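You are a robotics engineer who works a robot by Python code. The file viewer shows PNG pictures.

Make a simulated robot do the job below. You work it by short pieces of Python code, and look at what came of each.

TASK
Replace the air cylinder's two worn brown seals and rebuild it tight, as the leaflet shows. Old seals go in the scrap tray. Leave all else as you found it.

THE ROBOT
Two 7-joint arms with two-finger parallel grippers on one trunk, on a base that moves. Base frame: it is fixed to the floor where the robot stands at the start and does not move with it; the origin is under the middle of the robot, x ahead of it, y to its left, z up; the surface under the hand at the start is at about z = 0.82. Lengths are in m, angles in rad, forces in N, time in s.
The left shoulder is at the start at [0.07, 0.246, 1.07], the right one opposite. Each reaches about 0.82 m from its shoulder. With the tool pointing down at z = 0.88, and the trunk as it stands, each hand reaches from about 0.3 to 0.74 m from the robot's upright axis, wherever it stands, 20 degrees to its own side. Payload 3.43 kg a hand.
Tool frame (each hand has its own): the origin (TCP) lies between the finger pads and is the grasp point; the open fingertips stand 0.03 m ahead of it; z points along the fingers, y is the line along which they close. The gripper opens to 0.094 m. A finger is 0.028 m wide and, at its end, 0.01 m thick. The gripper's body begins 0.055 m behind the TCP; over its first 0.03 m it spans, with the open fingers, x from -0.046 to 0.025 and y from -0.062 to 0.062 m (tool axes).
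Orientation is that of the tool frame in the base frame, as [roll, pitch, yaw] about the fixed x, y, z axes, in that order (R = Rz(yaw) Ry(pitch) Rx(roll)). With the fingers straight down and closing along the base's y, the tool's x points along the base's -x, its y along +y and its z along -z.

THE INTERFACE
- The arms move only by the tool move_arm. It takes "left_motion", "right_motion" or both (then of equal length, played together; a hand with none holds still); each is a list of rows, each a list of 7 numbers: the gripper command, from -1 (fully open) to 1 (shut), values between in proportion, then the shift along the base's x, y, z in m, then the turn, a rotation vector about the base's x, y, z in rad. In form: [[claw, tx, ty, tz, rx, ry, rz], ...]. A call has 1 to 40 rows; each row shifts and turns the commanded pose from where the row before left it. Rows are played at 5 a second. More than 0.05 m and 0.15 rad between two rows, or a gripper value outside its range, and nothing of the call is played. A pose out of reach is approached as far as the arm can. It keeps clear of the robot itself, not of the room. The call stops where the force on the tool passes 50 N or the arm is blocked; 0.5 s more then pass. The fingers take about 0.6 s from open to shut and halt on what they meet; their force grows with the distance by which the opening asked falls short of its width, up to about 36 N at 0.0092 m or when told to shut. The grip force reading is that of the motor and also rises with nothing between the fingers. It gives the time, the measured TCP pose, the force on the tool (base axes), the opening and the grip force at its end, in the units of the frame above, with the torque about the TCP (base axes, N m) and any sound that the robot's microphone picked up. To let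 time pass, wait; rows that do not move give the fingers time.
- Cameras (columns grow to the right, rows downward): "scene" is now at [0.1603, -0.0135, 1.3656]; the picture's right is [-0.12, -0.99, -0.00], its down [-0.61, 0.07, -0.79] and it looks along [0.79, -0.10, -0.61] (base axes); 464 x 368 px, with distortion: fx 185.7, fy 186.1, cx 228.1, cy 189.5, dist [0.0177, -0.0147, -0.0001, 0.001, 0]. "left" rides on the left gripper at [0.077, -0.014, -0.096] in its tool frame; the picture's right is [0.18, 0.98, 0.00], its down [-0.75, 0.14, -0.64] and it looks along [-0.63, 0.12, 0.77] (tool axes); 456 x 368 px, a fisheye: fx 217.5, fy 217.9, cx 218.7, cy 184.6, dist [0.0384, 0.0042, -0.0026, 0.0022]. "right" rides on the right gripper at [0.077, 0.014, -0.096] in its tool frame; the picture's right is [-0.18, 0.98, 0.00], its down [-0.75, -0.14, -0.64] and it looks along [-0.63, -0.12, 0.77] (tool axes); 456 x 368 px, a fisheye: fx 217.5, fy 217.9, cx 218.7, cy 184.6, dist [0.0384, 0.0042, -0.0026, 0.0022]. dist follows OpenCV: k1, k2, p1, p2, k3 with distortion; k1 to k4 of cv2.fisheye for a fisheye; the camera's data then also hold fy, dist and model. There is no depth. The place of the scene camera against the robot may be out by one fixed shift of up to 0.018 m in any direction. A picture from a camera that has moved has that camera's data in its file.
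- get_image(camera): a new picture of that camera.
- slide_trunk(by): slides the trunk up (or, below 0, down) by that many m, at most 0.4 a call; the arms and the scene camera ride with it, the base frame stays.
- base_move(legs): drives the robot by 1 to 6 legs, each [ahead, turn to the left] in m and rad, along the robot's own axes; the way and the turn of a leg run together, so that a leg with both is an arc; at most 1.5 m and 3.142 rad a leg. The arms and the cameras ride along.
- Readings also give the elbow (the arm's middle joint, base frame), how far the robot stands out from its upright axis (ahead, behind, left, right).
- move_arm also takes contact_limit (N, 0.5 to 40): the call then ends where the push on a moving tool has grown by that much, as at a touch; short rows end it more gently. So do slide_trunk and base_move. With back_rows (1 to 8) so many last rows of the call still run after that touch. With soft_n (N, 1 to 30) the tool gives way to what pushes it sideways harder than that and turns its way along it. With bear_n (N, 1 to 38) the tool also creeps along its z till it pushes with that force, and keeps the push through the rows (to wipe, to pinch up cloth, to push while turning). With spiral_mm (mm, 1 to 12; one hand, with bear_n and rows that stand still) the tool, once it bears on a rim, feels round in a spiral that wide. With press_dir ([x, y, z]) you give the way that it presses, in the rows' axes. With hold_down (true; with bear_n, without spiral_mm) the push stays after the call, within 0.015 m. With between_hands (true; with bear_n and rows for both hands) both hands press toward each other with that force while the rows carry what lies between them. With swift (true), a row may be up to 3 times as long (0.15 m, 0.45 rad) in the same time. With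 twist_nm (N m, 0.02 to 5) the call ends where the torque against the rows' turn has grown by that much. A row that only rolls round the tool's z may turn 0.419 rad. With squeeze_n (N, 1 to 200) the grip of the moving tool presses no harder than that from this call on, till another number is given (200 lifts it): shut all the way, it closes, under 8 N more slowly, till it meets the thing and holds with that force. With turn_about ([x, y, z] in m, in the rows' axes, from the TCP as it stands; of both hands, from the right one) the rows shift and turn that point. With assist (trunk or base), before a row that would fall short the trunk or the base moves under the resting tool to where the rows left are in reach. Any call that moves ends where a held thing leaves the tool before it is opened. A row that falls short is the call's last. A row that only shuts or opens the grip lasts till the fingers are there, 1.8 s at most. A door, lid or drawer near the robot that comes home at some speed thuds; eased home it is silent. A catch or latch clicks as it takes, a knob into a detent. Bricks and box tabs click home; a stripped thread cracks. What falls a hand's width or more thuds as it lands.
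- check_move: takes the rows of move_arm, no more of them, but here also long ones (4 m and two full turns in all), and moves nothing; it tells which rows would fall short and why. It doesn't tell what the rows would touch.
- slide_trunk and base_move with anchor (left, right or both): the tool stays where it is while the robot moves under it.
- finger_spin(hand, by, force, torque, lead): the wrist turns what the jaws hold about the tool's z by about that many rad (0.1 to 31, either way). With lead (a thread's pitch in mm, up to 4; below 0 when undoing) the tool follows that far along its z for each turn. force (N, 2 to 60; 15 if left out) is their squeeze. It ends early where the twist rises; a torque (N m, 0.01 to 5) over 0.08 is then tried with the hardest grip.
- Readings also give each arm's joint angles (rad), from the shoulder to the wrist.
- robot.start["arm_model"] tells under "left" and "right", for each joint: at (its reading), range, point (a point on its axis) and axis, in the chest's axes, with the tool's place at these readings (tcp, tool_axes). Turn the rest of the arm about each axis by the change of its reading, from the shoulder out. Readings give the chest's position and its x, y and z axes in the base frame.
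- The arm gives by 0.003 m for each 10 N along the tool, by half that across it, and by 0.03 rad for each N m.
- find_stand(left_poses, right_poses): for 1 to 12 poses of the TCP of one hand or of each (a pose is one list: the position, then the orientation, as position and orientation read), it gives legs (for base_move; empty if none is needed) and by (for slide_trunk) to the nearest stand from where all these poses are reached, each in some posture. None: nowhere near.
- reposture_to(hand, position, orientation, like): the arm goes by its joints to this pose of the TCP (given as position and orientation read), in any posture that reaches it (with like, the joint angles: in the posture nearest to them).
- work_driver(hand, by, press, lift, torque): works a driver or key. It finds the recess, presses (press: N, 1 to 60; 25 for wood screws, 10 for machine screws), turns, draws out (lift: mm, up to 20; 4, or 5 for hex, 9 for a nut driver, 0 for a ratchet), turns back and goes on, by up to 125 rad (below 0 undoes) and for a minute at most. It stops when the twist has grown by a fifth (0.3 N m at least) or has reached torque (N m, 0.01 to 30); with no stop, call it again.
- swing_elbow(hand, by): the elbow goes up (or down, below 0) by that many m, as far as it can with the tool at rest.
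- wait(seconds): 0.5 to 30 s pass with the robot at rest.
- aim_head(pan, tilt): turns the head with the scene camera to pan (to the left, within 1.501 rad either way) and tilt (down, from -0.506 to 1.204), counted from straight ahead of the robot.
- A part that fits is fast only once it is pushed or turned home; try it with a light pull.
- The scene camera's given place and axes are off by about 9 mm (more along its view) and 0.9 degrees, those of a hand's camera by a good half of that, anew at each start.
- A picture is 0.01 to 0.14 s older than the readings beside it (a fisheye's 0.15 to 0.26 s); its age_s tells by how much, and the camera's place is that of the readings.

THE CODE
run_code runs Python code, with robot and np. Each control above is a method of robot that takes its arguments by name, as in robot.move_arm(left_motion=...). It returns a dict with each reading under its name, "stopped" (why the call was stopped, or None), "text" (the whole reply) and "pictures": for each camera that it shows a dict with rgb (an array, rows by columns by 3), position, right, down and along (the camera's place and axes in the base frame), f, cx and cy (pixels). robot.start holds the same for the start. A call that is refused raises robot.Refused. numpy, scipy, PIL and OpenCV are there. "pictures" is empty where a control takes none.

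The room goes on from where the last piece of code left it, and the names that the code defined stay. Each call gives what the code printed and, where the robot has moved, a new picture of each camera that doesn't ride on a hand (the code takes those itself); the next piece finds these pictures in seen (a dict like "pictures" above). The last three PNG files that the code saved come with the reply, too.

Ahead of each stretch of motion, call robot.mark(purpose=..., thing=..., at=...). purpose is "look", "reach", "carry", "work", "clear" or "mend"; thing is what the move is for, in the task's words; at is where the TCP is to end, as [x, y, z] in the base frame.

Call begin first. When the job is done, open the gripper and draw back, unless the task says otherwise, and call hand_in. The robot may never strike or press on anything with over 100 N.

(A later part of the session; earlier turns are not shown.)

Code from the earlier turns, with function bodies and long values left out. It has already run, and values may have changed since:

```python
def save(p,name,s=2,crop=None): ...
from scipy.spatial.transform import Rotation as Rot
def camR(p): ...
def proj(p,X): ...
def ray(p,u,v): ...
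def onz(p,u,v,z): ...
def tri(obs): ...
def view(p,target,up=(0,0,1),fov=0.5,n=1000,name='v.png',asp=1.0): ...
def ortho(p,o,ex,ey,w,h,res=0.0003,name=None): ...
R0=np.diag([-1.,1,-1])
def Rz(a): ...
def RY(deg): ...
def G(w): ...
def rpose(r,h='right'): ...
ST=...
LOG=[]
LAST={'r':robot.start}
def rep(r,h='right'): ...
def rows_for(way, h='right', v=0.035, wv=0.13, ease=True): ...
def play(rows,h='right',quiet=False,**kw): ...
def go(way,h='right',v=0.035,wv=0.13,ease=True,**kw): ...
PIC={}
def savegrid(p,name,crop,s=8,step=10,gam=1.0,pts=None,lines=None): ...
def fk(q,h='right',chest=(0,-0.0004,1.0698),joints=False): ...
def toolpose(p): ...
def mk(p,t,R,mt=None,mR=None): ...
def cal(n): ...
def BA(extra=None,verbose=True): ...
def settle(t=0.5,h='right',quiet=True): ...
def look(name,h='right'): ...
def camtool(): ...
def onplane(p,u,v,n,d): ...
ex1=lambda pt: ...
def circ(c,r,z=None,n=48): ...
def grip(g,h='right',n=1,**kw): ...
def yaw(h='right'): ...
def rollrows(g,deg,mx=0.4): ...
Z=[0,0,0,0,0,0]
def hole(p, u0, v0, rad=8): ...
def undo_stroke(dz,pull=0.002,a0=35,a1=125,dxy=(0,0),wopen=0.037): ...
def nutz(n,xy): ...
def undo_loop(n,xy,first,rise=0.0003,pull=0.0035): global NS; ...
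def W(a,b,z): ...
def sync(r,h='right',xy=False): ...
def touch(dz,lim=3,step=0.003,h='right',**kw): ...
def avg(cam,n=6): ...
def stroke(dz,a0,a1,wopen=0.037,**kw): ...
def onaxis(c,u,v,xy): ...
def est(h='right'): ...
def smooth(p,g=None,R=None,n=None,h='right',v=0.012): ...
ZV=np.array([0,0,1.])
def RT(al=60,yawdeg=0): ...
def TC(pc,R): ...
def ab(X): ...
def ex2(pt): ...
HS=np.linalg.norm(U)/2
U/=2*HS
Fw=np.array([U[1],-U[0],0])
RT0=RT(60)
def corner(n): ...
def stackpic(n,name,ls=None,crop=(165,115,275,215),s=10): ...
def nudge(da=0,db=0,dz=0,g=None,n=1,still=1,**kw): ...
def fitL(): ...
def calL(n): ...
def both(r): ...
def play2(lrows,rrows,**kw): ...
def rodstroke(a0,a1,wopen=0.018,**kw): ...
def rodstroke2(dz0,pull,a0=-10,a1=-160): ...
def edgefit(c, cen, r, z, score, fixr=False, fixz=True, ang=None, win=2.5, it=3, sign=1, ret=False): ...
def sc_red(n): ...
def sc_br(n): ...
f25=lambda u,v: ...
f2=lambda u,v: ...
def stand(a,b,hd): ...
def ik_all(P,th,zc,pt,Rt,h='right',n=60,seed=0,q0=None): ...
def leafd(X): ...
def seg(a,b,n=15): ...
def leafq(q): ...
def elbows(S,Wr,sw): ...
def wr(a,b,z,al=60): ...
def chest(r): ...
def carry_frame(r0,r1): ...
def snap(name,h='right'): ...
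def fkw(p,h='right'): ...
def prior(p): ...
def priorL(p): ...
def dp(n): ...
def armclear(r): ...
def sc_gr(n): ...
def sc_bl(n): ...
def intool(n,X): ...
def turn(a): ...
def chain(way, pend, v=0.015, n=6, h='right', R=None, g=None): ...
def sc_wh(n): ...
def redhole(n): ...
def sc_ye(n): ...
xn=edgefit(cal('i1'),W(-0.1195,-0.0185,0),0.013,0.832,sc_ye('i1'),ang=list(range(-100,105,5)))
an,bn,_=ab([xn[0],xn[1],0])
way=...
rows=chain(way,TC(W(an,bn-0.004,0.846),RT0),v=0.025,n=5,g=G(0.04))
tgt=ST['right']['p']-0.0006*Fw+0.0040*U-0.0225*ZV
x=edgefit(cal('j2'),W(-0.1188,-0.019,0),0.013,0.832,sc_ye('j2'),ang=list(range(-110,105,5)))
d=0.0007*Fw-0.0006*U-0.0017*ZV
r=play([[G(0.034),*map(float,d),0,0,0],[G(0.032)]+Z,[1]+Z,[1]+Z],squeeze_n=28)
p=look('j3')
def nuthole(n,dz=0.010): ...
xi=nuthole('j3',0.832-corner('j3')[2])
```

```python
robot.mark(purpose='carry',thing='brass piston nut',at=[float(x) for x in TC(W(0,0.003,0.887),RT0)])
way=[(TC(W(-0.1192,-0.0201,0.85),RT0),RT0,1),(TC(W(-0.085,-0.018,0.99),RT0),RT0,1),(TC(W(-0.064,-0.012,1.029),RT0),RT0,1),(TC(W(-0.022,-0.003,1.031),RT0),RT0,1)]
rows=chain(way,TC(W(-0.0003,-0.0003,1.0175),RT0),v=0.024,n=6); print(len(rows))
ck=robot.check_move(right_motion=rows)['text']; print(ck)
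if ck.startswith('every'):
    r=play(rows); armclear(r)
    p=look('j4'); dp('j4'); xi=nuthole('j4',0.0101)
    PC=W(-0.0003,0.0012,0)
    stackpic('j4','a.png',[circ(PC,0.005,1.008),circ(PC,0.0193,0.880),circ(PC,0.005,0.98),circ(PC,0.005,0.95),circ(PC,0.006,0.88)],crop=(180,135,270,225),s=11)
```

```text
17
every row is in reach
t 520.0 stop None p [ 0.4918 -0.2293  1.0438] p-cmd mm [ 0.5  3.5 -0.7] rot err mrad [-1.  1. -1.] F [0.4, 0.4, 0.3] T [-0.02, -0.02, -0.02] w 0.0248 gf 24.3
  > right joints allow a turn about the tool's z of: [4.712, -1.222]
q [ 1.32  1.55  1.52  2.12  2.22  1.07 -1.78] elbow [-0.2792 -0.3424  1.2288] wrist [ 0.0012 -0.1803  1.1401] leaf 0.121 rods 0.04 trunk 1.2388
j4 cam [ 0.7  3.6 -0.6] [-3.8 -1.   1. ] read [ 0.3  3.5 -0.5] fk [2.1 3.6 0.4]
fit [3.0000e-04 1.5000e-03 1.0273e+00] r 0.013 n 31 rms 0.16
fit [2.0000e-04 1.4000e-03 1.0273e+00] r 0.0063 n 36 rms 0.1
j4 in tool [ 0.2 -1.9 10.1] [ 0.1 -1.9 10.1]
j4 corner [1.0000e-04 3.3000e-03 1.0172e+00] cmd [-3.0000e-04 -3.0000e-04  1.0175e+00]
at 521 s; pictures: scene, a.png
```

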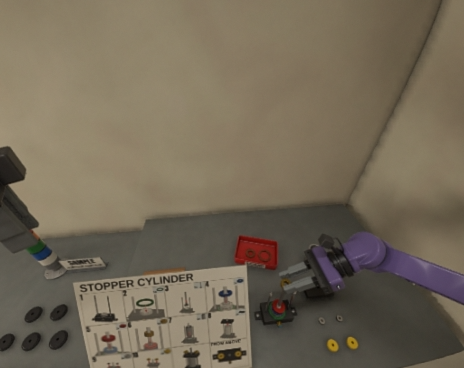

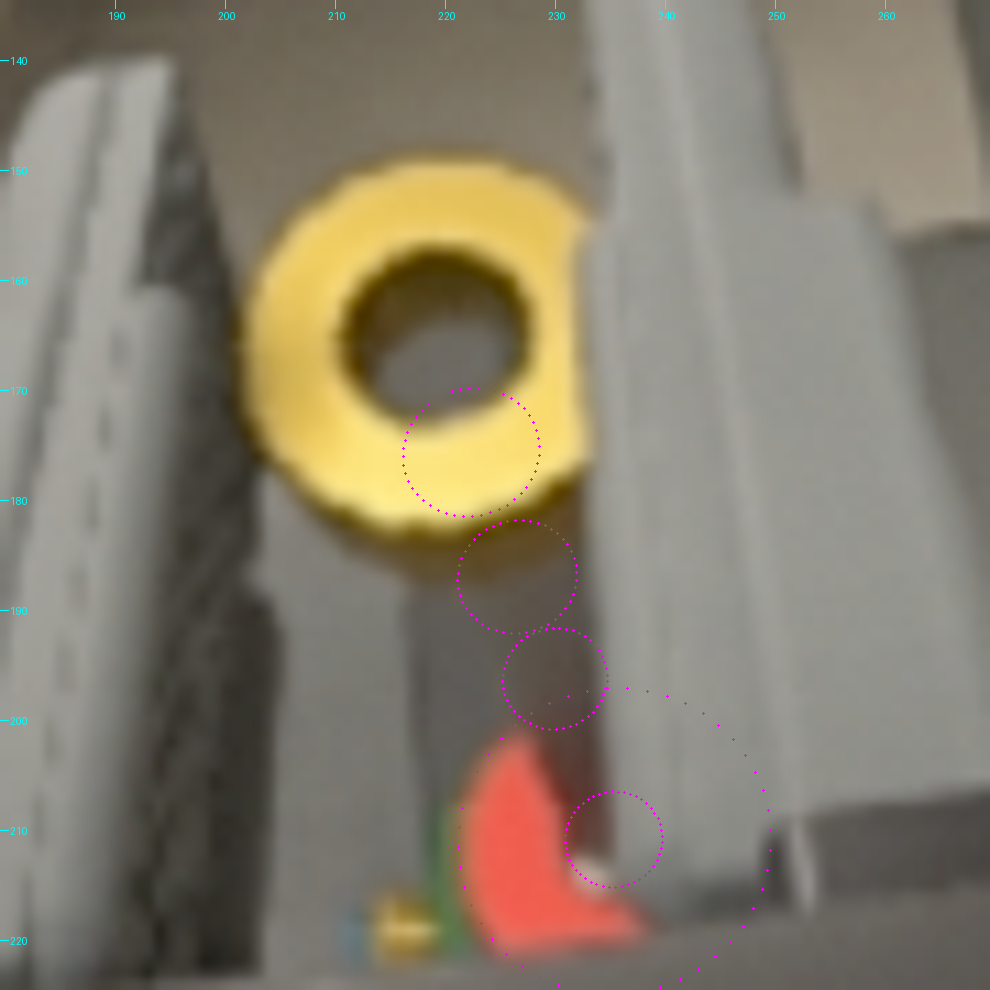

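```python
d=-0.0002*Fw+0.0003*U
r=play([[1,float(d[0]),float(d[1]),-0.003,0,0,0]]+[[1,0,0,-0.003,0,0,0]]*3+[[1,0,0,-0.004,0,0,0]]*2,contact_limit=2)
if not r['stopped']:
    tgt=ST['right']['p'].copy(); tgt[2]=TC(np.array([0,0,0.906]),RT0)[2]
    r=play(chain([],tgt,v=0.012,n=5))
else: sync(r)
p=look('j5'); dp('j5'); xi=nuthole('j5',0.0101); print(LAST['r']['right_mean force'])
stackpic('j5','a.png',[circ(PC,0.005,1.008),circ(PC,0.0193,0.880),circ(PC,0.005,0.95),circ(PC,0.005,corner('j5')[2]+0.0101)],crop=(170,110,280,220),s=9)
stackpic('j5','b.png',[circ(PC,0.005,1.008),circ(W(0,HS+0.001,0),0.003,0.98),circ(W(0,-HS+0.001,0),0.003,0.98)],crop=(130,20,290,200),s=5)
```

```text
t 522.2 stop None p [ 0.4923 -0.2301  1.0235] p-cmd mm [ 1.1  2.3 -1. ] rot err mrad [-1. -1. -3.] F [-0.4, -0.6, -1.3] T [-0.01, 0.03, 0.0] w 0.0248 gf 24.5
  > right joints allow a turn about the tool's z of: [4.712, -1.047]
t 524.9 stop None p [ 0.4919 -0.2293  0.9334] p-cmd mm [0.7 3.1 0.4] rot err mrad [-1.  1. -1.] F [0.0, -0.8, -0.7] T [0.0, 0.02, 0.01] w 0.0248 gf 24.8
  > right joints allow a turn about the tool's z of: [5.061, -0.873]
j5 cam [ 0.6  2.1 -0.5] [-4.   0.2  1. ] read [0.7 3.  0.3] fk [1.8 3.2 0.2]
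fit [3.000e-04 1.000e-03 9.161e-01] r 0.013 n 21 rms 0.23
fit [0.000e+00 9.000e-04 9.161e-01] r 0.0064 n 26 rms 0.43
j5 in tool [ 0.3 -1.8 10.1] [ 0.  -1.9 10.1]
[0.46, -0.16, -0.36]
j5 corner [-0.      0.0028  0.906 ] cmd [-5.00e-04  0.00e+00  9.06e-01]
j5 corner [-0.      0.0028  0.906 ] cmd [-5.00e-04  0.00e+00  9.06e-01]
at 525 s; pictures: scene, a.png, b.png
```

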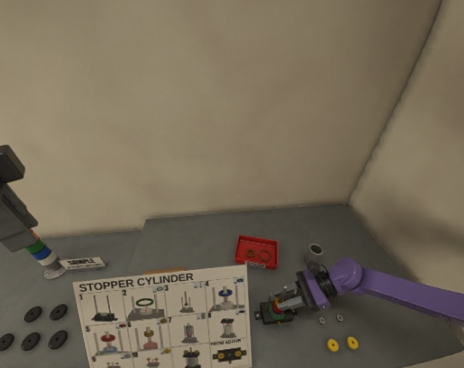

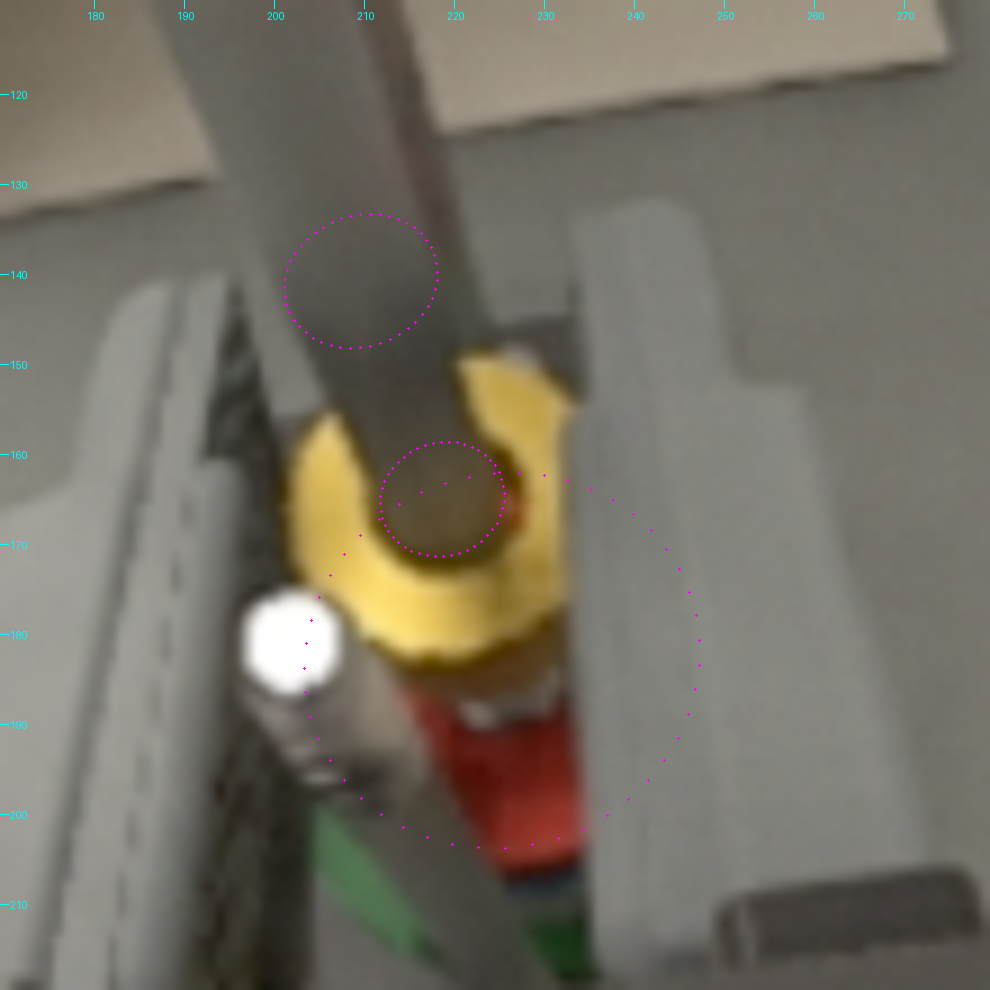

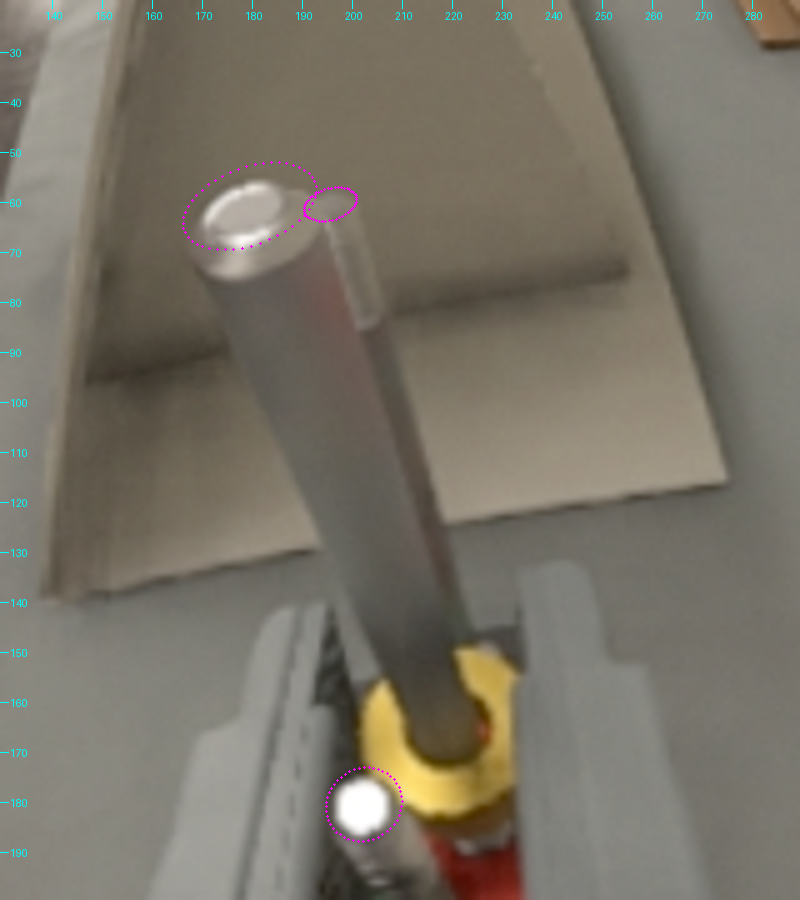

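```python
d=-0.0004*Fw
rows=[[1,float(d[0]),float(d[1]),-0.004,0,0,0]]+[[1,0,0,-0.004,0,0,0]]*2+[[1,0,0,-0.0015,0,0,0]]*8
r=play(rows,contact_limit=2.5)
if r['stopped']: sync(r)
p=look('j6'); dp('j6'); xi=nuthole('j6',0.0101); print(corner('j6'),LAST['r']['right_mean force'])
c=cal('j6')
stackpic('j6','b.png',[circ(PC,0.005,1.008),circ(W(0,HS+0.001,0),0.003,0.98),circ(W(0,-HS+0.001,0),0.003,0.98),circ(PC,0.0193,0.880)],crop=(130,0,290,220),s=5)
print(LAST['r']['text'])
for i,(h,p_,R,r_) in enumerate(LOG):
    if h=='left': print(i,r_['time'],ab(p_),round(np.degrees(Rot.from_matrix(R@R0.T).as_rotvec()[2]),1),r_['left_gripper_width'],r_['left_wrist_force'],r_['left_wrist_torque'],np.round(r_['left_joint angles'],2))
```

```text
t 527.6 stop stopped in row 9 (right hand): the force on the tool changed by as much as was asked; the commanded pose now lies on the row's line, as far along as the tool got p [ 0.4917 -0.2306  0.9158] p-cmd mm [0.9 1.8 6.8] rot err mrad [-1. -1.  1.] F [-0.8, 0.4, 0.3] T [-0.03, 0.0, 0.01] w 0.0248 gf 24.8
  > right joints allow a turn about the tool's z of: [5.411, -0.873]
  > stopped in row 9 (right hand): the force on the tool changed by as much as was asked; the commanded pose now lies on the row's line, as far along as the tool got
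j6 cam [0.9 2.8 0.7] [-1.6 -0.9  0.8] read [1.  1.8 0. ] fk [1.5 3.1 0.5]
fit [1.000e-04 8.000e-04 8.992e-01] r 0.013 n 15 rms 0.7
fit [-2.000e-04  1.100e-03  8.992e-01] r 0.0065 n 28 rms 0.32
j6 in tool [ 0.3 -1.8 10.1] [ 0.1 -1.6 10.1]
[-2.000e-04  2.600e-03  8.891e-01] [-0.12, -0.04, 0.5]
j6 corner [-2.000e-04  2.600e-03  8.891e-01] cmd [-0.0009  0.      0.8888]
time: 528.1
left_position: [0.553, 0.2337, 1.3415]
left_orientation: [3.141, -0.001, 1.936]
left_wrist_force: [-0.1, -0.5, 0.5]
left_mean force: [-0.37, -0.06, -0.07]
left_wrist_torque: [0.01, 0.01, -0.01]
left_gripper_width: 0.0305
left_finger_force: 0.0
left_joint angles: [2.765, 0.946, 1.049, 1.836, 0.103, -2.417, 0.71]
left_elbow: [0.366, 0.4826, 1.4079]
right_position: [0.4918, -0.2306, 0.9158]
right_orientation: [3.139, -1.043, 1.383]
right_wrist_force: [-0.8, 0.4, 0.1]
right_mean force: [-0.12, -0.04, 0.5]
right_wrist_torque: [0.02, -0.05, -0.01]
right_gripper_width: 0.0248
right_finger_force: 24.5
right_joint angles: [1.089, 1.374, 1.421, 1.904, 2.353, 0.906, -2.079]
right_elbow: [0.199, -0.4943, 1.1944]
trunk travel left (down, up): [-0.817, 0.023]
robot x, y, heading: [0.1381, 0.0474, -0.16]
stands out: [0.444, 0.272, 0.543, 0.591]
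chest position: [0.1401, 0.0476, 1.2369]
chest axes: [[0.9871, -0.16, 0.0], [0.16, 0.9871, 0.0], [0.0, 0.0, 1.0]]
head pan, tilt: [-0.12, 0.656]
93 275.4 [-0.1212  0.05    1.07  ] 10.0 0.0402 [-0.1, 0.3, -0.6] [0.01, -0.01, -0.02] [ 2.59 -0.25  1.05  1.28  0.14 -1.66  1.78]
94 278.8 [-0.1194  0.0398  0.9805] 5.0 0.0222 [-0.2, 0.6, -0.6] [-0.01, -0.02, 0.01] [ 2.4  -0.25  1.09  1.39 -0.16 -1.45  1.75]
95 280.6 [-0.119   0.0391  0.9805] 5.0 0.0093 [-0.4, -0.8, 0.7] [-0.02, 0.04, -0.02] [ 2.39 -0.26  1.09  1.39 -0.16 -1.45  1.75]
96 281.9 [-0.119   0.0391  0.9805] -3.6 0.0093 [-1.4, 0.0, -0.3] [0.04, 0.02, 0.1] [ 2.37 -0.24  1.11  1.39 -0.2  -1.46  1.62]
97 284.6 [-0.119   0.0391  0.9805] -160.0 0.0093 [0.5, 0.2, 0.4] [0.04, -0.07, 0.04] [ 1.8  -0.13  1.64  1.39 -0.68 -2.02 -0.58]
99 290.3 [-0.119   0.0391  0.9805] -160.0 0.0093 [-0.6, 0.9, -2.4] [0.06, 0.05, -0.02] [ 1.8  -0.13  1.64  1.39 -0.68 -2.02 -0.58]
101 296.2 [-0.119   0.0391  0.9805] -160.0 0.0088 [1.7, -1.0, 3.2] [0.05, -0.1, -0.02] [ 1.82 -0.13  1.64  1.39 -0.67 -2.02 -0.58]
103 301.7 [-0.119   0.0391  0.9805] -160.0 0.0092 [2.8, 1.3, 2.4] [0.11, -0.03, 0.06] [ 1.8  -0.13  1.64  1.39 -0.68 -2.02 -0.58]
104 323.1 [-0.119   0.0391  0.9805] -160.0 0.0305 [-0.5, 0.4, 0.1] [-0.02, 0.03, 0.01] [ 1.8  -0.13  1.64  1.38 -0.67 -2.03 -0.58]
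105 327.1 [-0.2001  0.4337  1.17  ] -60.0 0.0305 [-0.5, -0.6, -0.4] [0.02, 0.01, -0.03] [ 2.75  0.96  1.06  1.85  0.09 -2.41  0.72]
at 528 s; pictures: scene, b.png
```

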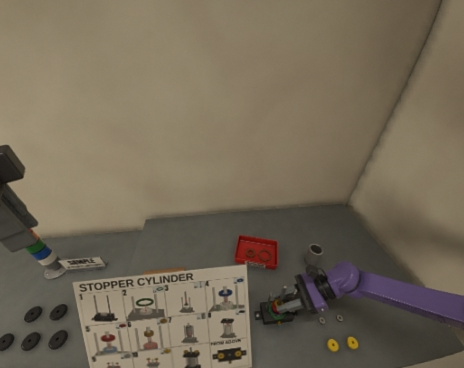

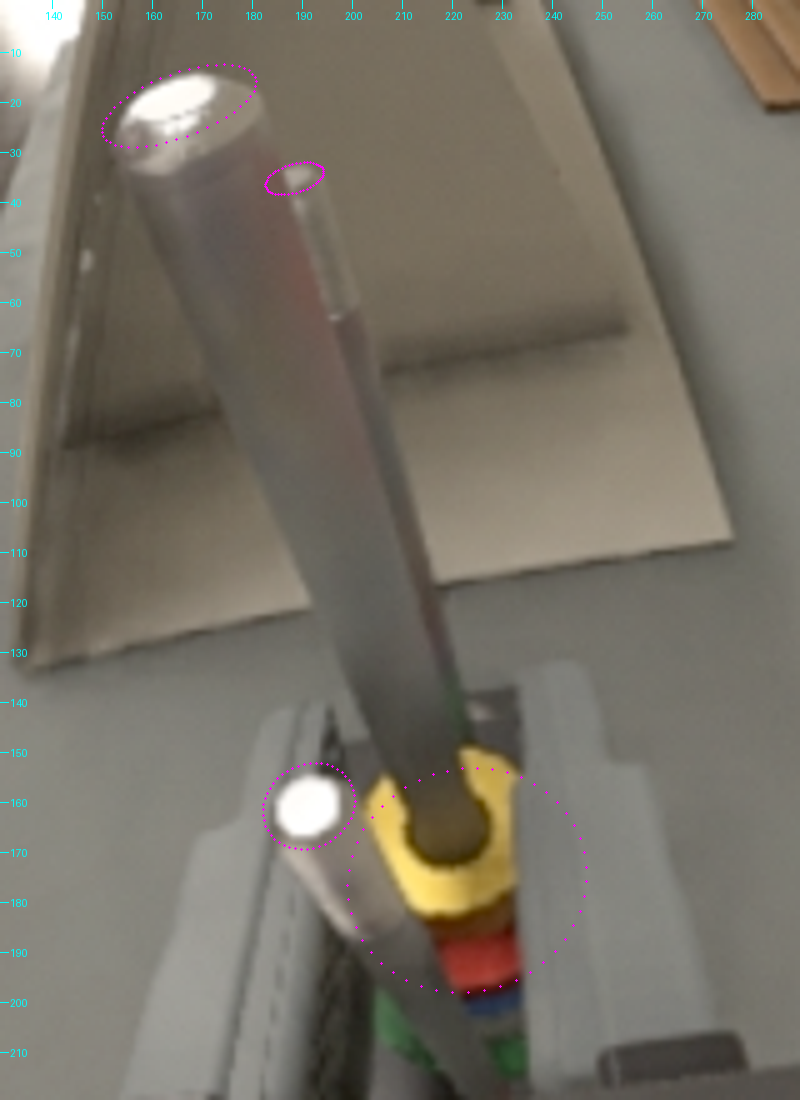

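```python
r=LAST['r']
print('left cmd',ST['left']['p'],yaw('left'),rpose(r,'left')[0], np.degrees(Rot.from_matrix(rpose(r,'left')[1]@R0.T).as_rotvec()))
sp=avg('scene',3); print('leaflet corner in scene',proj(sp,W(0.029,0.105,1.085)),'rod top',proj(sp,W(-0.0005,0.001,1.008)))
savegrid(sp,'a.png',(220,240,340,340),8,pts=list(proj(sp,[W(0.029,0.105,1.085),W(-0.0005,0.001,1.008),W(0,HS,0.98)])))
c0,A=chest(r); th=np.arctan2(A[1,0],A[0,0])
ROD=W(-0.0005,0.001,0)
for psi in (-340,-250,-165,-90,-10):
    sol=ik_all(np.array([c0[0],c0[1],0]),th,c0[2],ROD+[0,0,1.0225],RY(psi),h='left',n=14,q0=np.array([2.3,0.2,1.1,1.2,0,-1.7,np.clip(1.67+np.radians(psi+69),-2.9,2.9)]))
    for q,J in sol[:4]:
        pts=np.r_[seg(J[1],J[3]),seg(J[3],J[5])]; print(psi,np.round(q,2),ab(J[3]),round(leafd(pts),3))
way=[(W(0.02,0.2,1.27),RY(-110),G(0.035)),(W(-0.005,0.01,1.16),RY(-150),G(0.035)),(ROD+[0,0,1.07],RY(-165),G(0.03))]
rows=rows_for(way,'left',v=0.04); print(len(rows))
print(robot.check_move(left_motion=rows+[[G(0.02),0,0,-0.0475,0,0,0]]+rollrows(1,160))['text'])
```

```text
left cmd [0.55456886 0.23279724 1.341     ] -69.18769598173547 [0.553  0.2337 1.3415] [ 6.42781684e-02  2.97130206e-02 -6.90753797e+01]
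0.7996411950274862
leaflet corner in scene [[247.50806581 261.13011078]] rod top [[284.52653875 283.20147586]]
-250 [ 1.84 -0.36  1.23  1.19 -0.72 -1.52 -2.31] [-0.0771  0.3169  1.2964] 0.157
-250 [ 1.54 -0.31  1.53  1.19 -1.   -1.86 -2.12] [-0.0648  0.3302  1.2263] 0.14
-250 [ 1.47 -0.31  1.6   1.19 -1.06 -1.94 -2.08] [-0.0659  0.3303  1.2101] 0.136
-250 [ 1.87 -0.37  1.2   1.19 -0.68 -1.49 -2.34] [-0.0799  0.3143  1.3031] 0.158
-165 [ 1.83 -0.36  1.24  1.19 -0.72 -1.53 -0.82] [-0.0765  0.3174  1.2951] 0.156
-165 [ 1.79 -0.35  1.28  1.19 -0.76 -1.57 -0.8 ] [-0.0735  0.3202  1.2866] 0.154
-165 [ 1.87 -0.37  1.2   1.19 -0.68 -1.49 -0.85] [-0.08    0.3143  1.3033] 0.158
-165 [ 1.83 -0.36  1.24  1.19 -0.73 -1.53 -0.82] [-0.0762  0.3177  1.2943] 0.156
-90 [ 1.73 -0.33  1.34  1.19 -0.83 -1.63  0.55] [-0.0696  0.324   1.2732] 0.151
-90 [ 1.81 -0.35  1.26  1.19 -0.74 -1.55  0.5 ] [-0.0748  0.319   1.2907] 0.155
-90 [ 1.85 -0.37  1.22  1.19 -0.7  -1.51  0.47] [-0.0785  0.3157  1.3002] 0.157
-90 [ 1.86 -0.37  1.21  1.19 -0.69 -1.5   0.46] [-0.0791  0.3152  1.3014] 0.157
-10 [ 1.67 -0.32  1.4   1.19 -0.88 -1.7   1.99] [-0.0668  0.3269  1.2591] 0.148
-10 [ 1.86 -0.37  1.21  1.19 -0.69 -1.5   1.86] [-0.0795  0.3148  1.3023] 0.158
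-10 [ 1.52 -0.3   1.55  1.19 -1.02 -1.88  2.08] [-0.0649  0.3305  1.2217] 0.139
-10 [ 1.86 -0.37  1.21  1.19 -0.69 -1.5   1.86] [-0.0789  0.3154  1.301 ] 0.157
17
every row is in reach
at 528 s; pictures: scene, a.png
```

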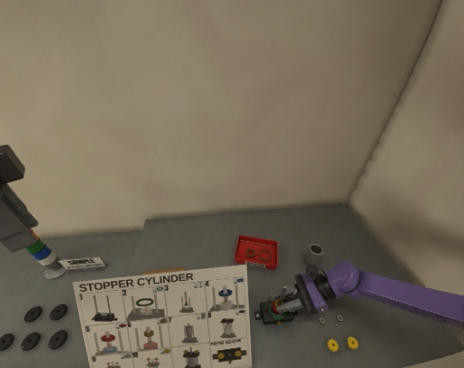

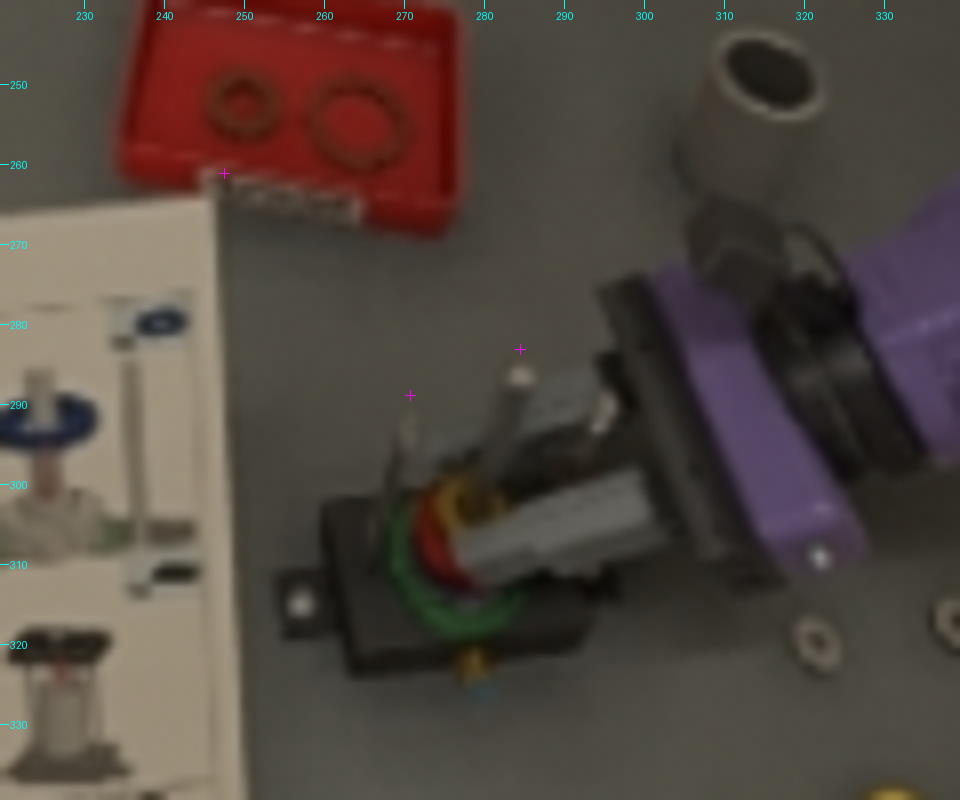

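```python
robot.mark(purpose='reach',thing='piston rod (to screw the piston nut on)',at=[float(x) for x in ROD+[0,0,1.021]])
way=[(W(0.02,0.2,1.27),RY(-110),G(0.035)),(W(-0.003,0.01,1.16),RY(-150),G(0.035))]
rows=chain(way,ROD+[0,0,1.055],v=0.04,n=6,h='left',R=RY(-165),g=G(0.03)); print(len(rows),max(np.linalg.norm(w[4:]) for w in rows))
r=play(rows,'left'); both(r); print(ab(r['left_elbow']),r['left_joint angles'],r['chest position'])
p=look('k1','left'); c=calL('k1'); tL,RL=priorL(p); print('left tcp',ab(tL),np.round(Rot.from_matrix(RL@ST['left']['R'].T).as_rotvec()*1e3,1))
savegrid(p,'a.png',(160,120,290,240),8,gam=.7,lines=[proj(c,l) for l in [circ(ROD,0.005,1.008),circ(ROD,0.005,0.97),circ(ROD,0.013,0.899),circ(W(0,HS+0.001,0),0.003,0.98),circ(W(0,-HS+0.001,0),0.003,0.98)]])
save(p,'b.png',2)
s=avg('scene',3); save(s,'c.png',5,crop=(160,170,350,340))
```

```text
20 0.11948268640047005
t 532.5 stop None p [ 0.4942 -0.2116  1.056 ] p-cmd mm [-0.8  0.8  1. ] rot err mrad [-5.  1.  0.] F [0.2, -0.5, 0.4] T [0.01, 0.02, -0.01] w 0.0306 gf 0.1
  > left joints allow a turn about the tool's z of: [2.618, -1.92]
532.5 None L [0.4942, -0.2116, 1.056] [0.2, -0.5, 0.4] [0.01, 0.02, -0.01] 0.0306 | R [0.4912, -0.2309, 0.9158] [-0.5, 0.0, 0.5] [0.0, -0.01, 0.03] 0.0248 []
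[-0.0648  0.3326  1.2676] [1.689, -0.302, 1.485, 1.201, -0.855, -1.806, -0.661] [0.1402, 0.0473, 1.2371]
left tcp [-0.0015  0.0012  1.0567] [-4.5  1.7  1.1]
0.8020755247376312
at 533 s; pictures: scene, a.png, b.png, c.png
```

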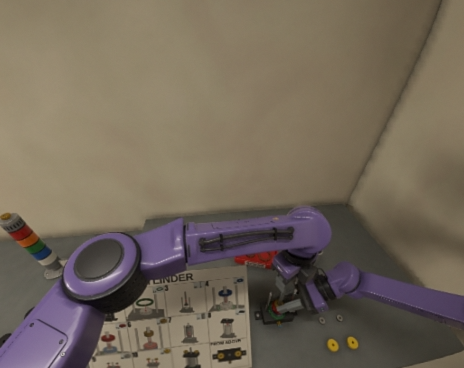

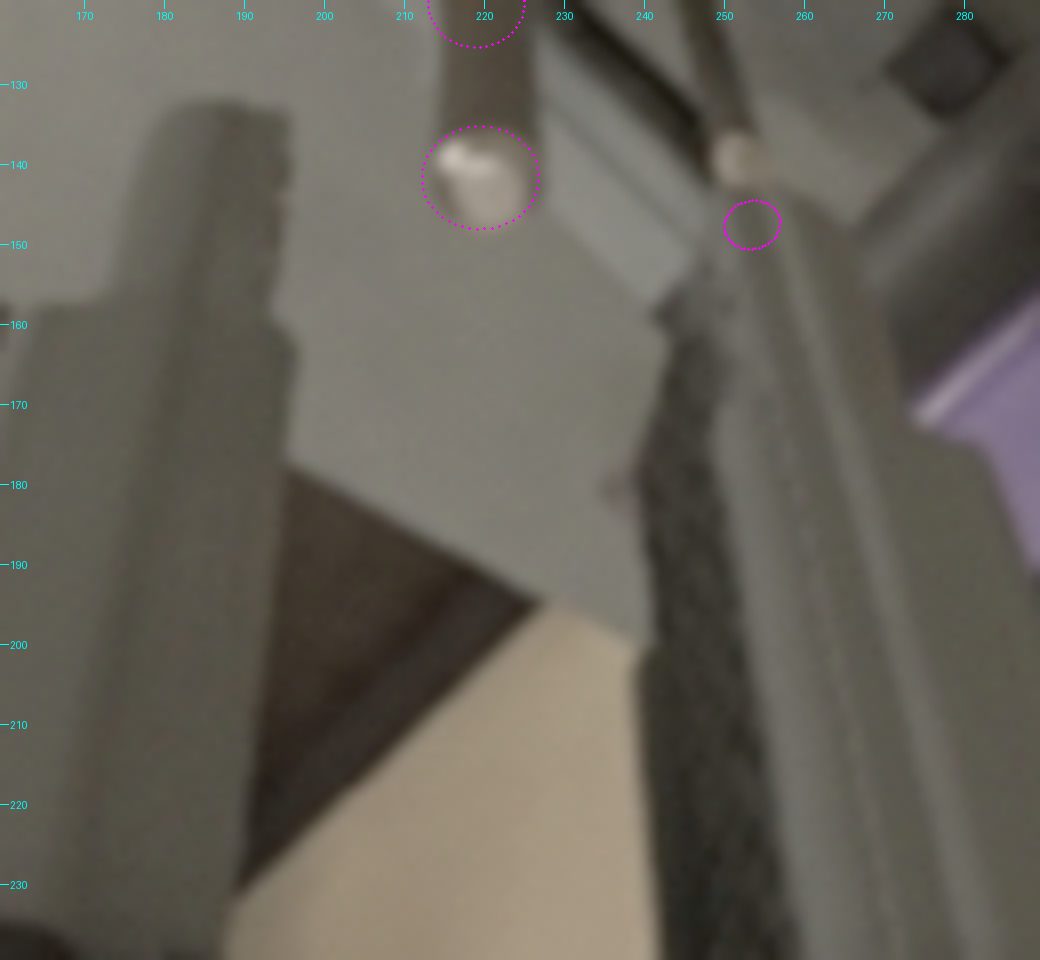

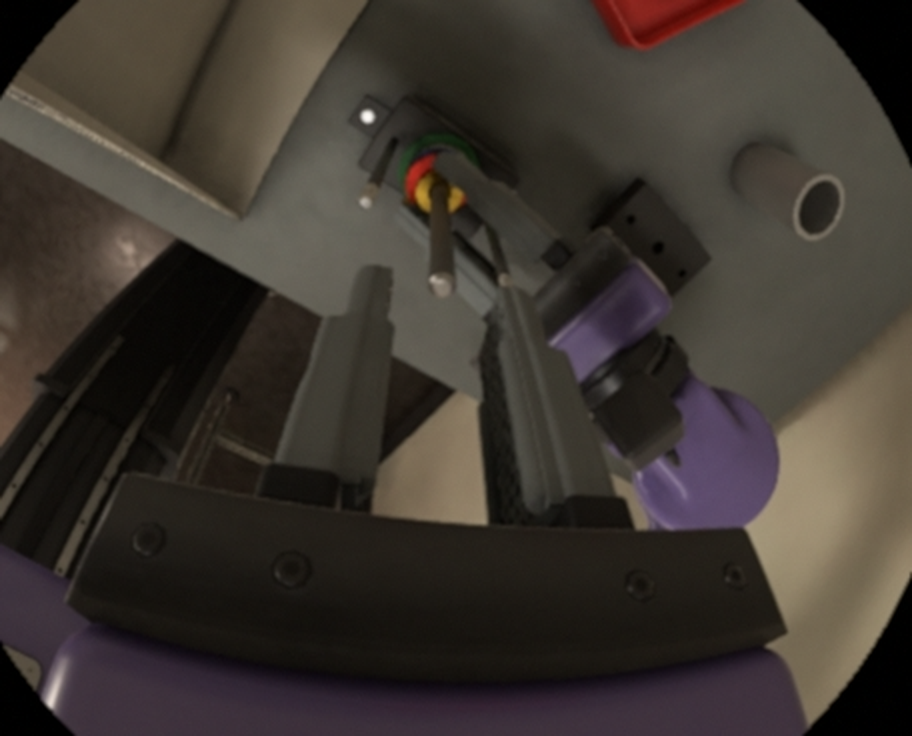

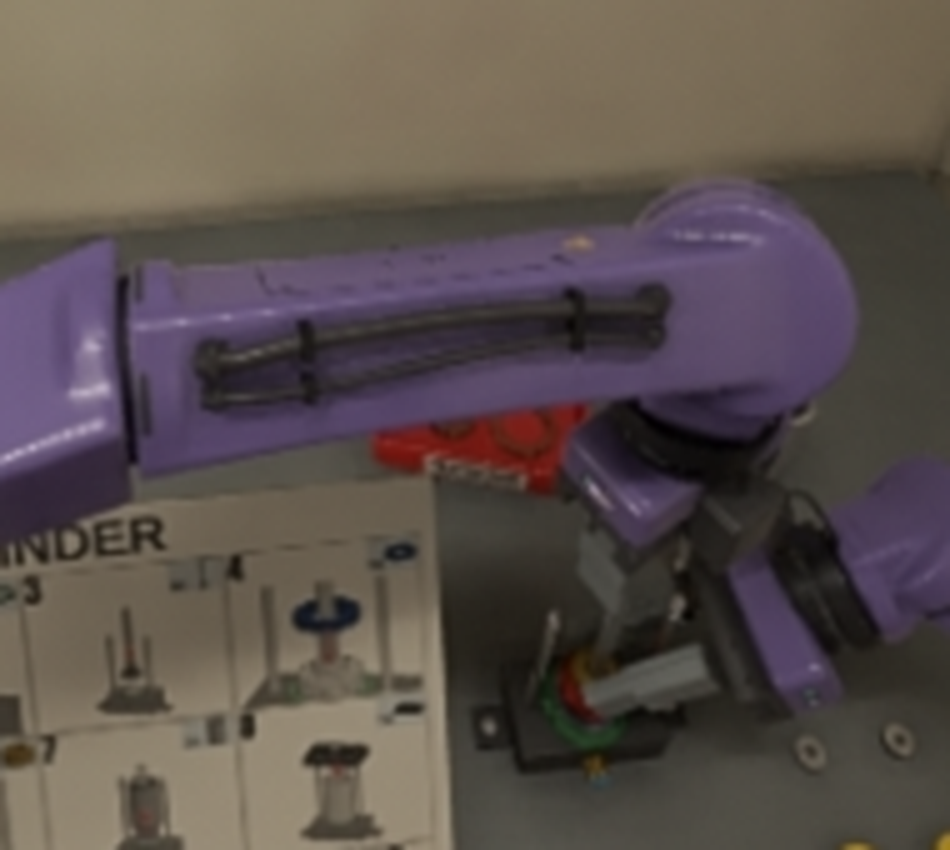

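```python
tgt=ST['left']['p']+0.0006*Fw-0.0007*U; tgt[2]=1.020
r=play(smooth(tgt,g=G(0.02),n=7,h='left')+[[G(0.02)]+Z],'left'); both(r)
p=look('k2','left'); c=calL('k2'); tL,RL=priorL(p); print('left tcp',ab(tL),np.round(Rot.from_matrix(RL@ST['left']['R'].T).as_rotvec()*1e3,1))
savegrid(p,'a.png',(175,115,275,215),9,gam=.7,lines=[proj(c,l) for l in [circ(tL,0.005,1.008),circ(tL,0.005,0.97)]])
pr=snap('k2r'); save(pr,'b.png',2)
```

```text
t 535.2 stop None p [ 0.4947 -0.2118  1.0194] p-cmd mm [-0.8  1.4 -0.6] rot err mrad [1. 0. 2.] F [1.0, -0.5, 0.2] T [0.04, -0.02, 0.0] w 0.0201 gf 0.0
  > left joints allow a turn about the tool's z of: [2.443, -1.92]
535.2 None L [0.4947, -0.2118, 1.0194] [1.0, -0.5, 0.2] [0.04, -0.02, 0.0] 0.0201 | R [0.4912, -0.2309, 0.9158] [0.1, -0.6, 0.9] [-0.04, 0.01, 0.0] 0.0248 []
left tcp [-0.0012  0.0016  1.0209] [-0.4  2.6  0.8]
at 536 s; pictures: scene, a.png, b.png
```

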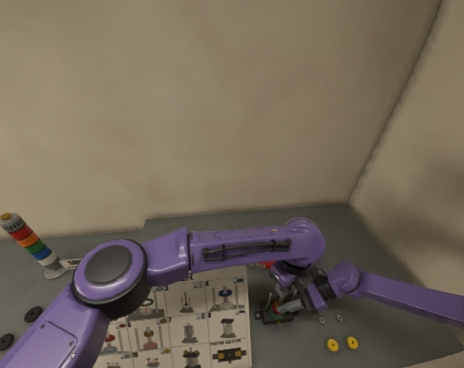

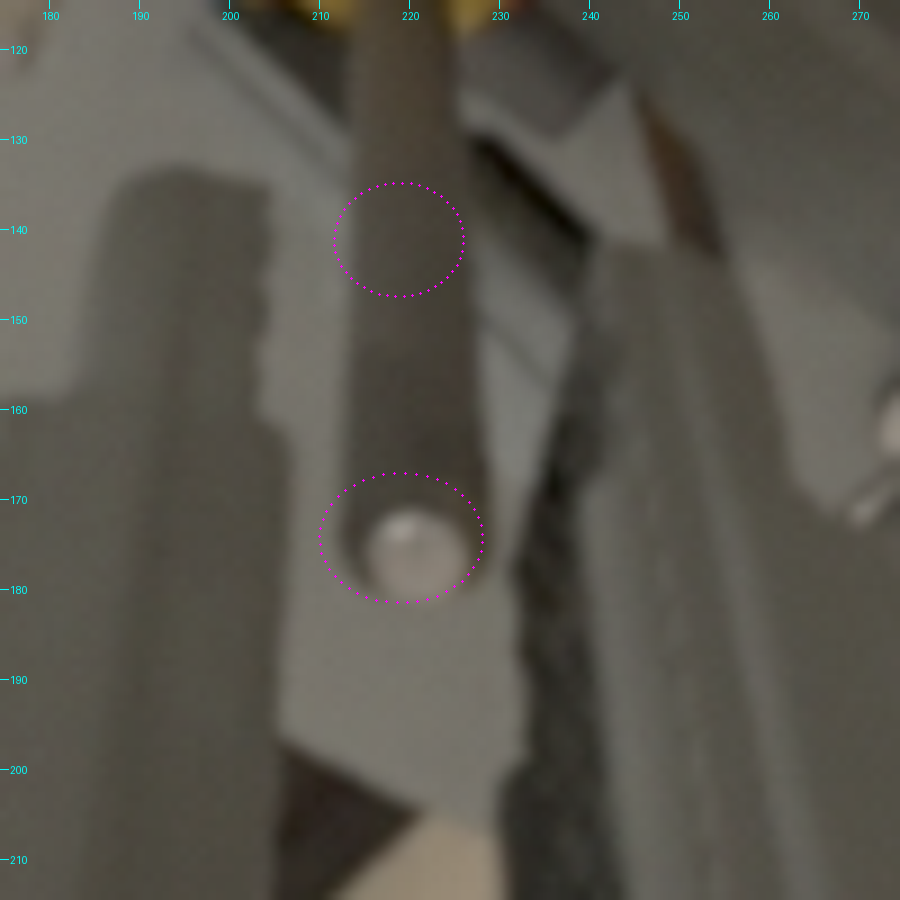

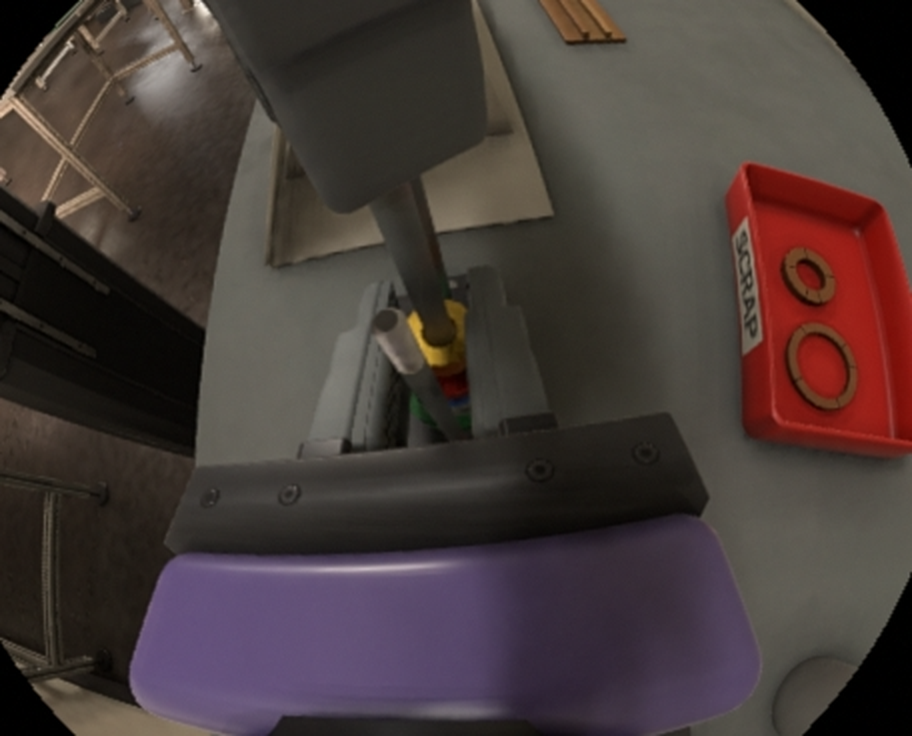

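```python
robot.mark(purpose='work',thing='brass piston nut (screw on by turning the rod)',at=[float(x) for x in ST['left']['p']])
r=robot.move_arm(right_motion=[[1]+Z]*3,bear_n=3,press_dir=[0,0,-1],hold_down=True); LAST['r']=r; both(r)
print([l for l in r['text'].split('\n') if not any(l.startswith(x) for x in ['time','left_','right_','trunk','robot x','stands','chest','head'])])
r=play([[G(0.016),-0.0007,-0.0008,0,0,0,0],[1]+Z,[1]+Z],'left',quiet=True,squeeze_n=200); both(r)
r=play(rollrows(1,150,0.3)+[[1]+Z]*2,'left',twist_nm=0.2); both(r)
p=look('k3'); dp('k3'); print(corner('k3')); both(LAST['r']); print(LAST['r']['right_mean force'],LAST['r']['left_mean force'])
save(p,'a.png',2)
```

```text
536.5 None L [0.4947, -0.2115, 1.0197] [-0.5, -0.1, -0.1] [-0.03, 0.01, 0.0] 0.0201 | R [0.4912, -0.2309, 0.9158] [-0.1, -0.9, 4.1] [0.07, -0.01, -0.01] 0.0248 []
["right joints allow a turn about the tool's z of: [5.411, -0.873]"]
537.4 None L [0.4947, -0.213, 1.02] [1.0, -0.2, -0.2] [0.0, -0.01, -0.02] 0.0093 | R [0.4912, -0.2305, 0.9153] [0.3, 0.1, 2.7] [0.11, -0.06, 0.02] 0.0248 []
t 539.8 stop None p [ 0.4945 -0.2134  1.02  ] p-cmd mm [-0.3  0.6  0. ] rot err mrad [-2.  6.  3.] F [-1.7, 0.2, 0.2] T [-0.05, 0.07, -0.03] w 0.0093 gf 36.1
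  > left joints allow a turn about the tool's z of: [5.061, -0.175]
539.8 None L [0.4945, -0.2134, 1.02] [-1.7, 0.2, 0.2] [-0.05, 0.07, -0.03] 0.0093 | R [0.491, -0.2309, 0.915] [1.7, -0.4, 2.1] [0.05, 0.13, -0.02] 0.0248 []
k3 cam [ 0.8  1.7 -1.2] [-1.4  4.8 -1.2] read [ 0.2  1.6 -0.8] fk [1.8 2.5 0.4]
[-5.000e-04  2.000e-03  8.882e-01]
540.3 None L [0.4946, -0.2134, 1.02] [-2.2, -0.4, -0.5] [-0.06, 0.07, 0.01] 0.0093 | R [0.491, -0.2308, 0.915] [3.2, 0.2, 1.9] [0.06, 0.13, -0.01] 0.0248 []
[2.83, 0.08, 1.92] [-2.1, -0.23, -0.28]
at 540 s; pictures: scene, a.png
```

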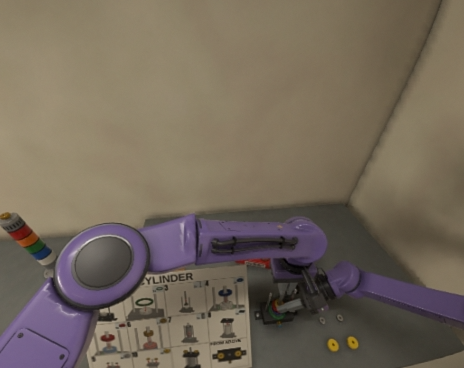

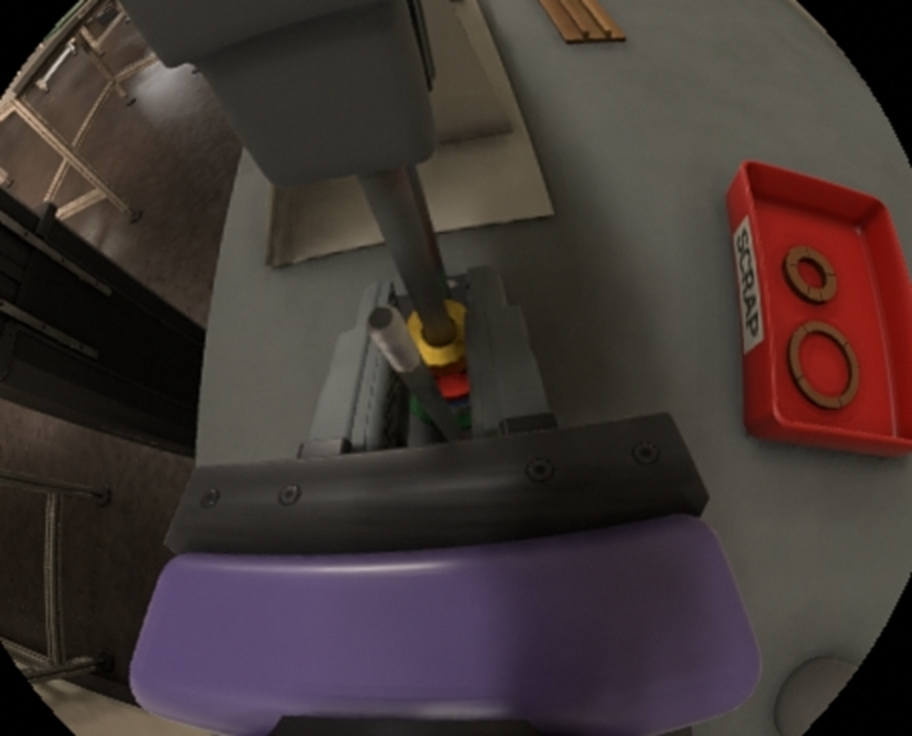

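```python
def tstroke(dxy=(0,0),a0=-165,a1=-15,tw=0.2,mx=0.35):
    g=G(0.018)
    back=rollrows(g,a0-yaw('left')); back=[list(w) for w in back]
    r=play([[g,dxy[0],dxy[1],0,0,0,0]]+back+[[g]+Z]*2+[[1]+Z],'left',quiet=True)
    zopen=r['right_position'][2]; f0=r['right_wrist_force']
    r=play(rollrows(1,a1-a0,mx)+[[1]+Z]*2,'left',quiet=True,twist_nm=tw)
    if r['stopped']:
        ST['left']['R']=RY(np.degrees(Rot.from_matrix(rpose(r,'left')[1]@R0.T).as_rotvec()[2]))
    print('z before',zopen,f0,'yaw',round(yaw('left'),1)); both(r); print(r.get('right_mean force'),r.get('left_mean force'))
    return r
for i in range(2):
    r=tstroke((-0.0006,0) if i==0 else (0,0))
    if r['stopped']: break
p=look('k4'); print(corner('k4'))
stackpic('k4','a.png',[],crop=(180,135,270,225),s=9); stackpic('k3','b.png',[],crop=(180,135,270,225),s=9)
```

```text
z before 0.9155 [0.4, -0.5, 4.1] yaw -15.0
545.8 None L [0.495, -0.2132, 1.0195] [2.2, -0.2, -0.1] [-0.04, -0.12, 0.04] 0.0088 | R [0.4908, -0.2304, 0.9139] [-1.4, 1.0, 3.2] [0.05, -0.03, 0.04] 0.0248 []
[-2.79, 0.61, 3.35] [2.62, -0.48, 0.36]
z before 0.9151 [-0.1, 0.4, 2.2] yaw -15.0
551.1 None L [0.4928, -0.2132, 1.0212] [2.9, 0.3, -0.1] [-0.07, -0.17, -0.03] 0.0094 | R [0.4898, -0.2299, 0.9137] [-1.7, 0.5, 3.4] [0.1, 0.03, 0.05] 0.0248 []
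[-1.21, 1.85, 1.81] [1.98, -1.34, 0.22]
[-0.0014  0.0032  0.8868]
k4 corner [-0.0014  0.0032  0.8868] cmd [-0.0009  0.      0.8888]
k3 corner [-5.000e-04  2.000e-03  8.882e-01] cmd [-0.0009  0.      0.8888]
at 552 s; pictures: scene, a.png, b.png
```

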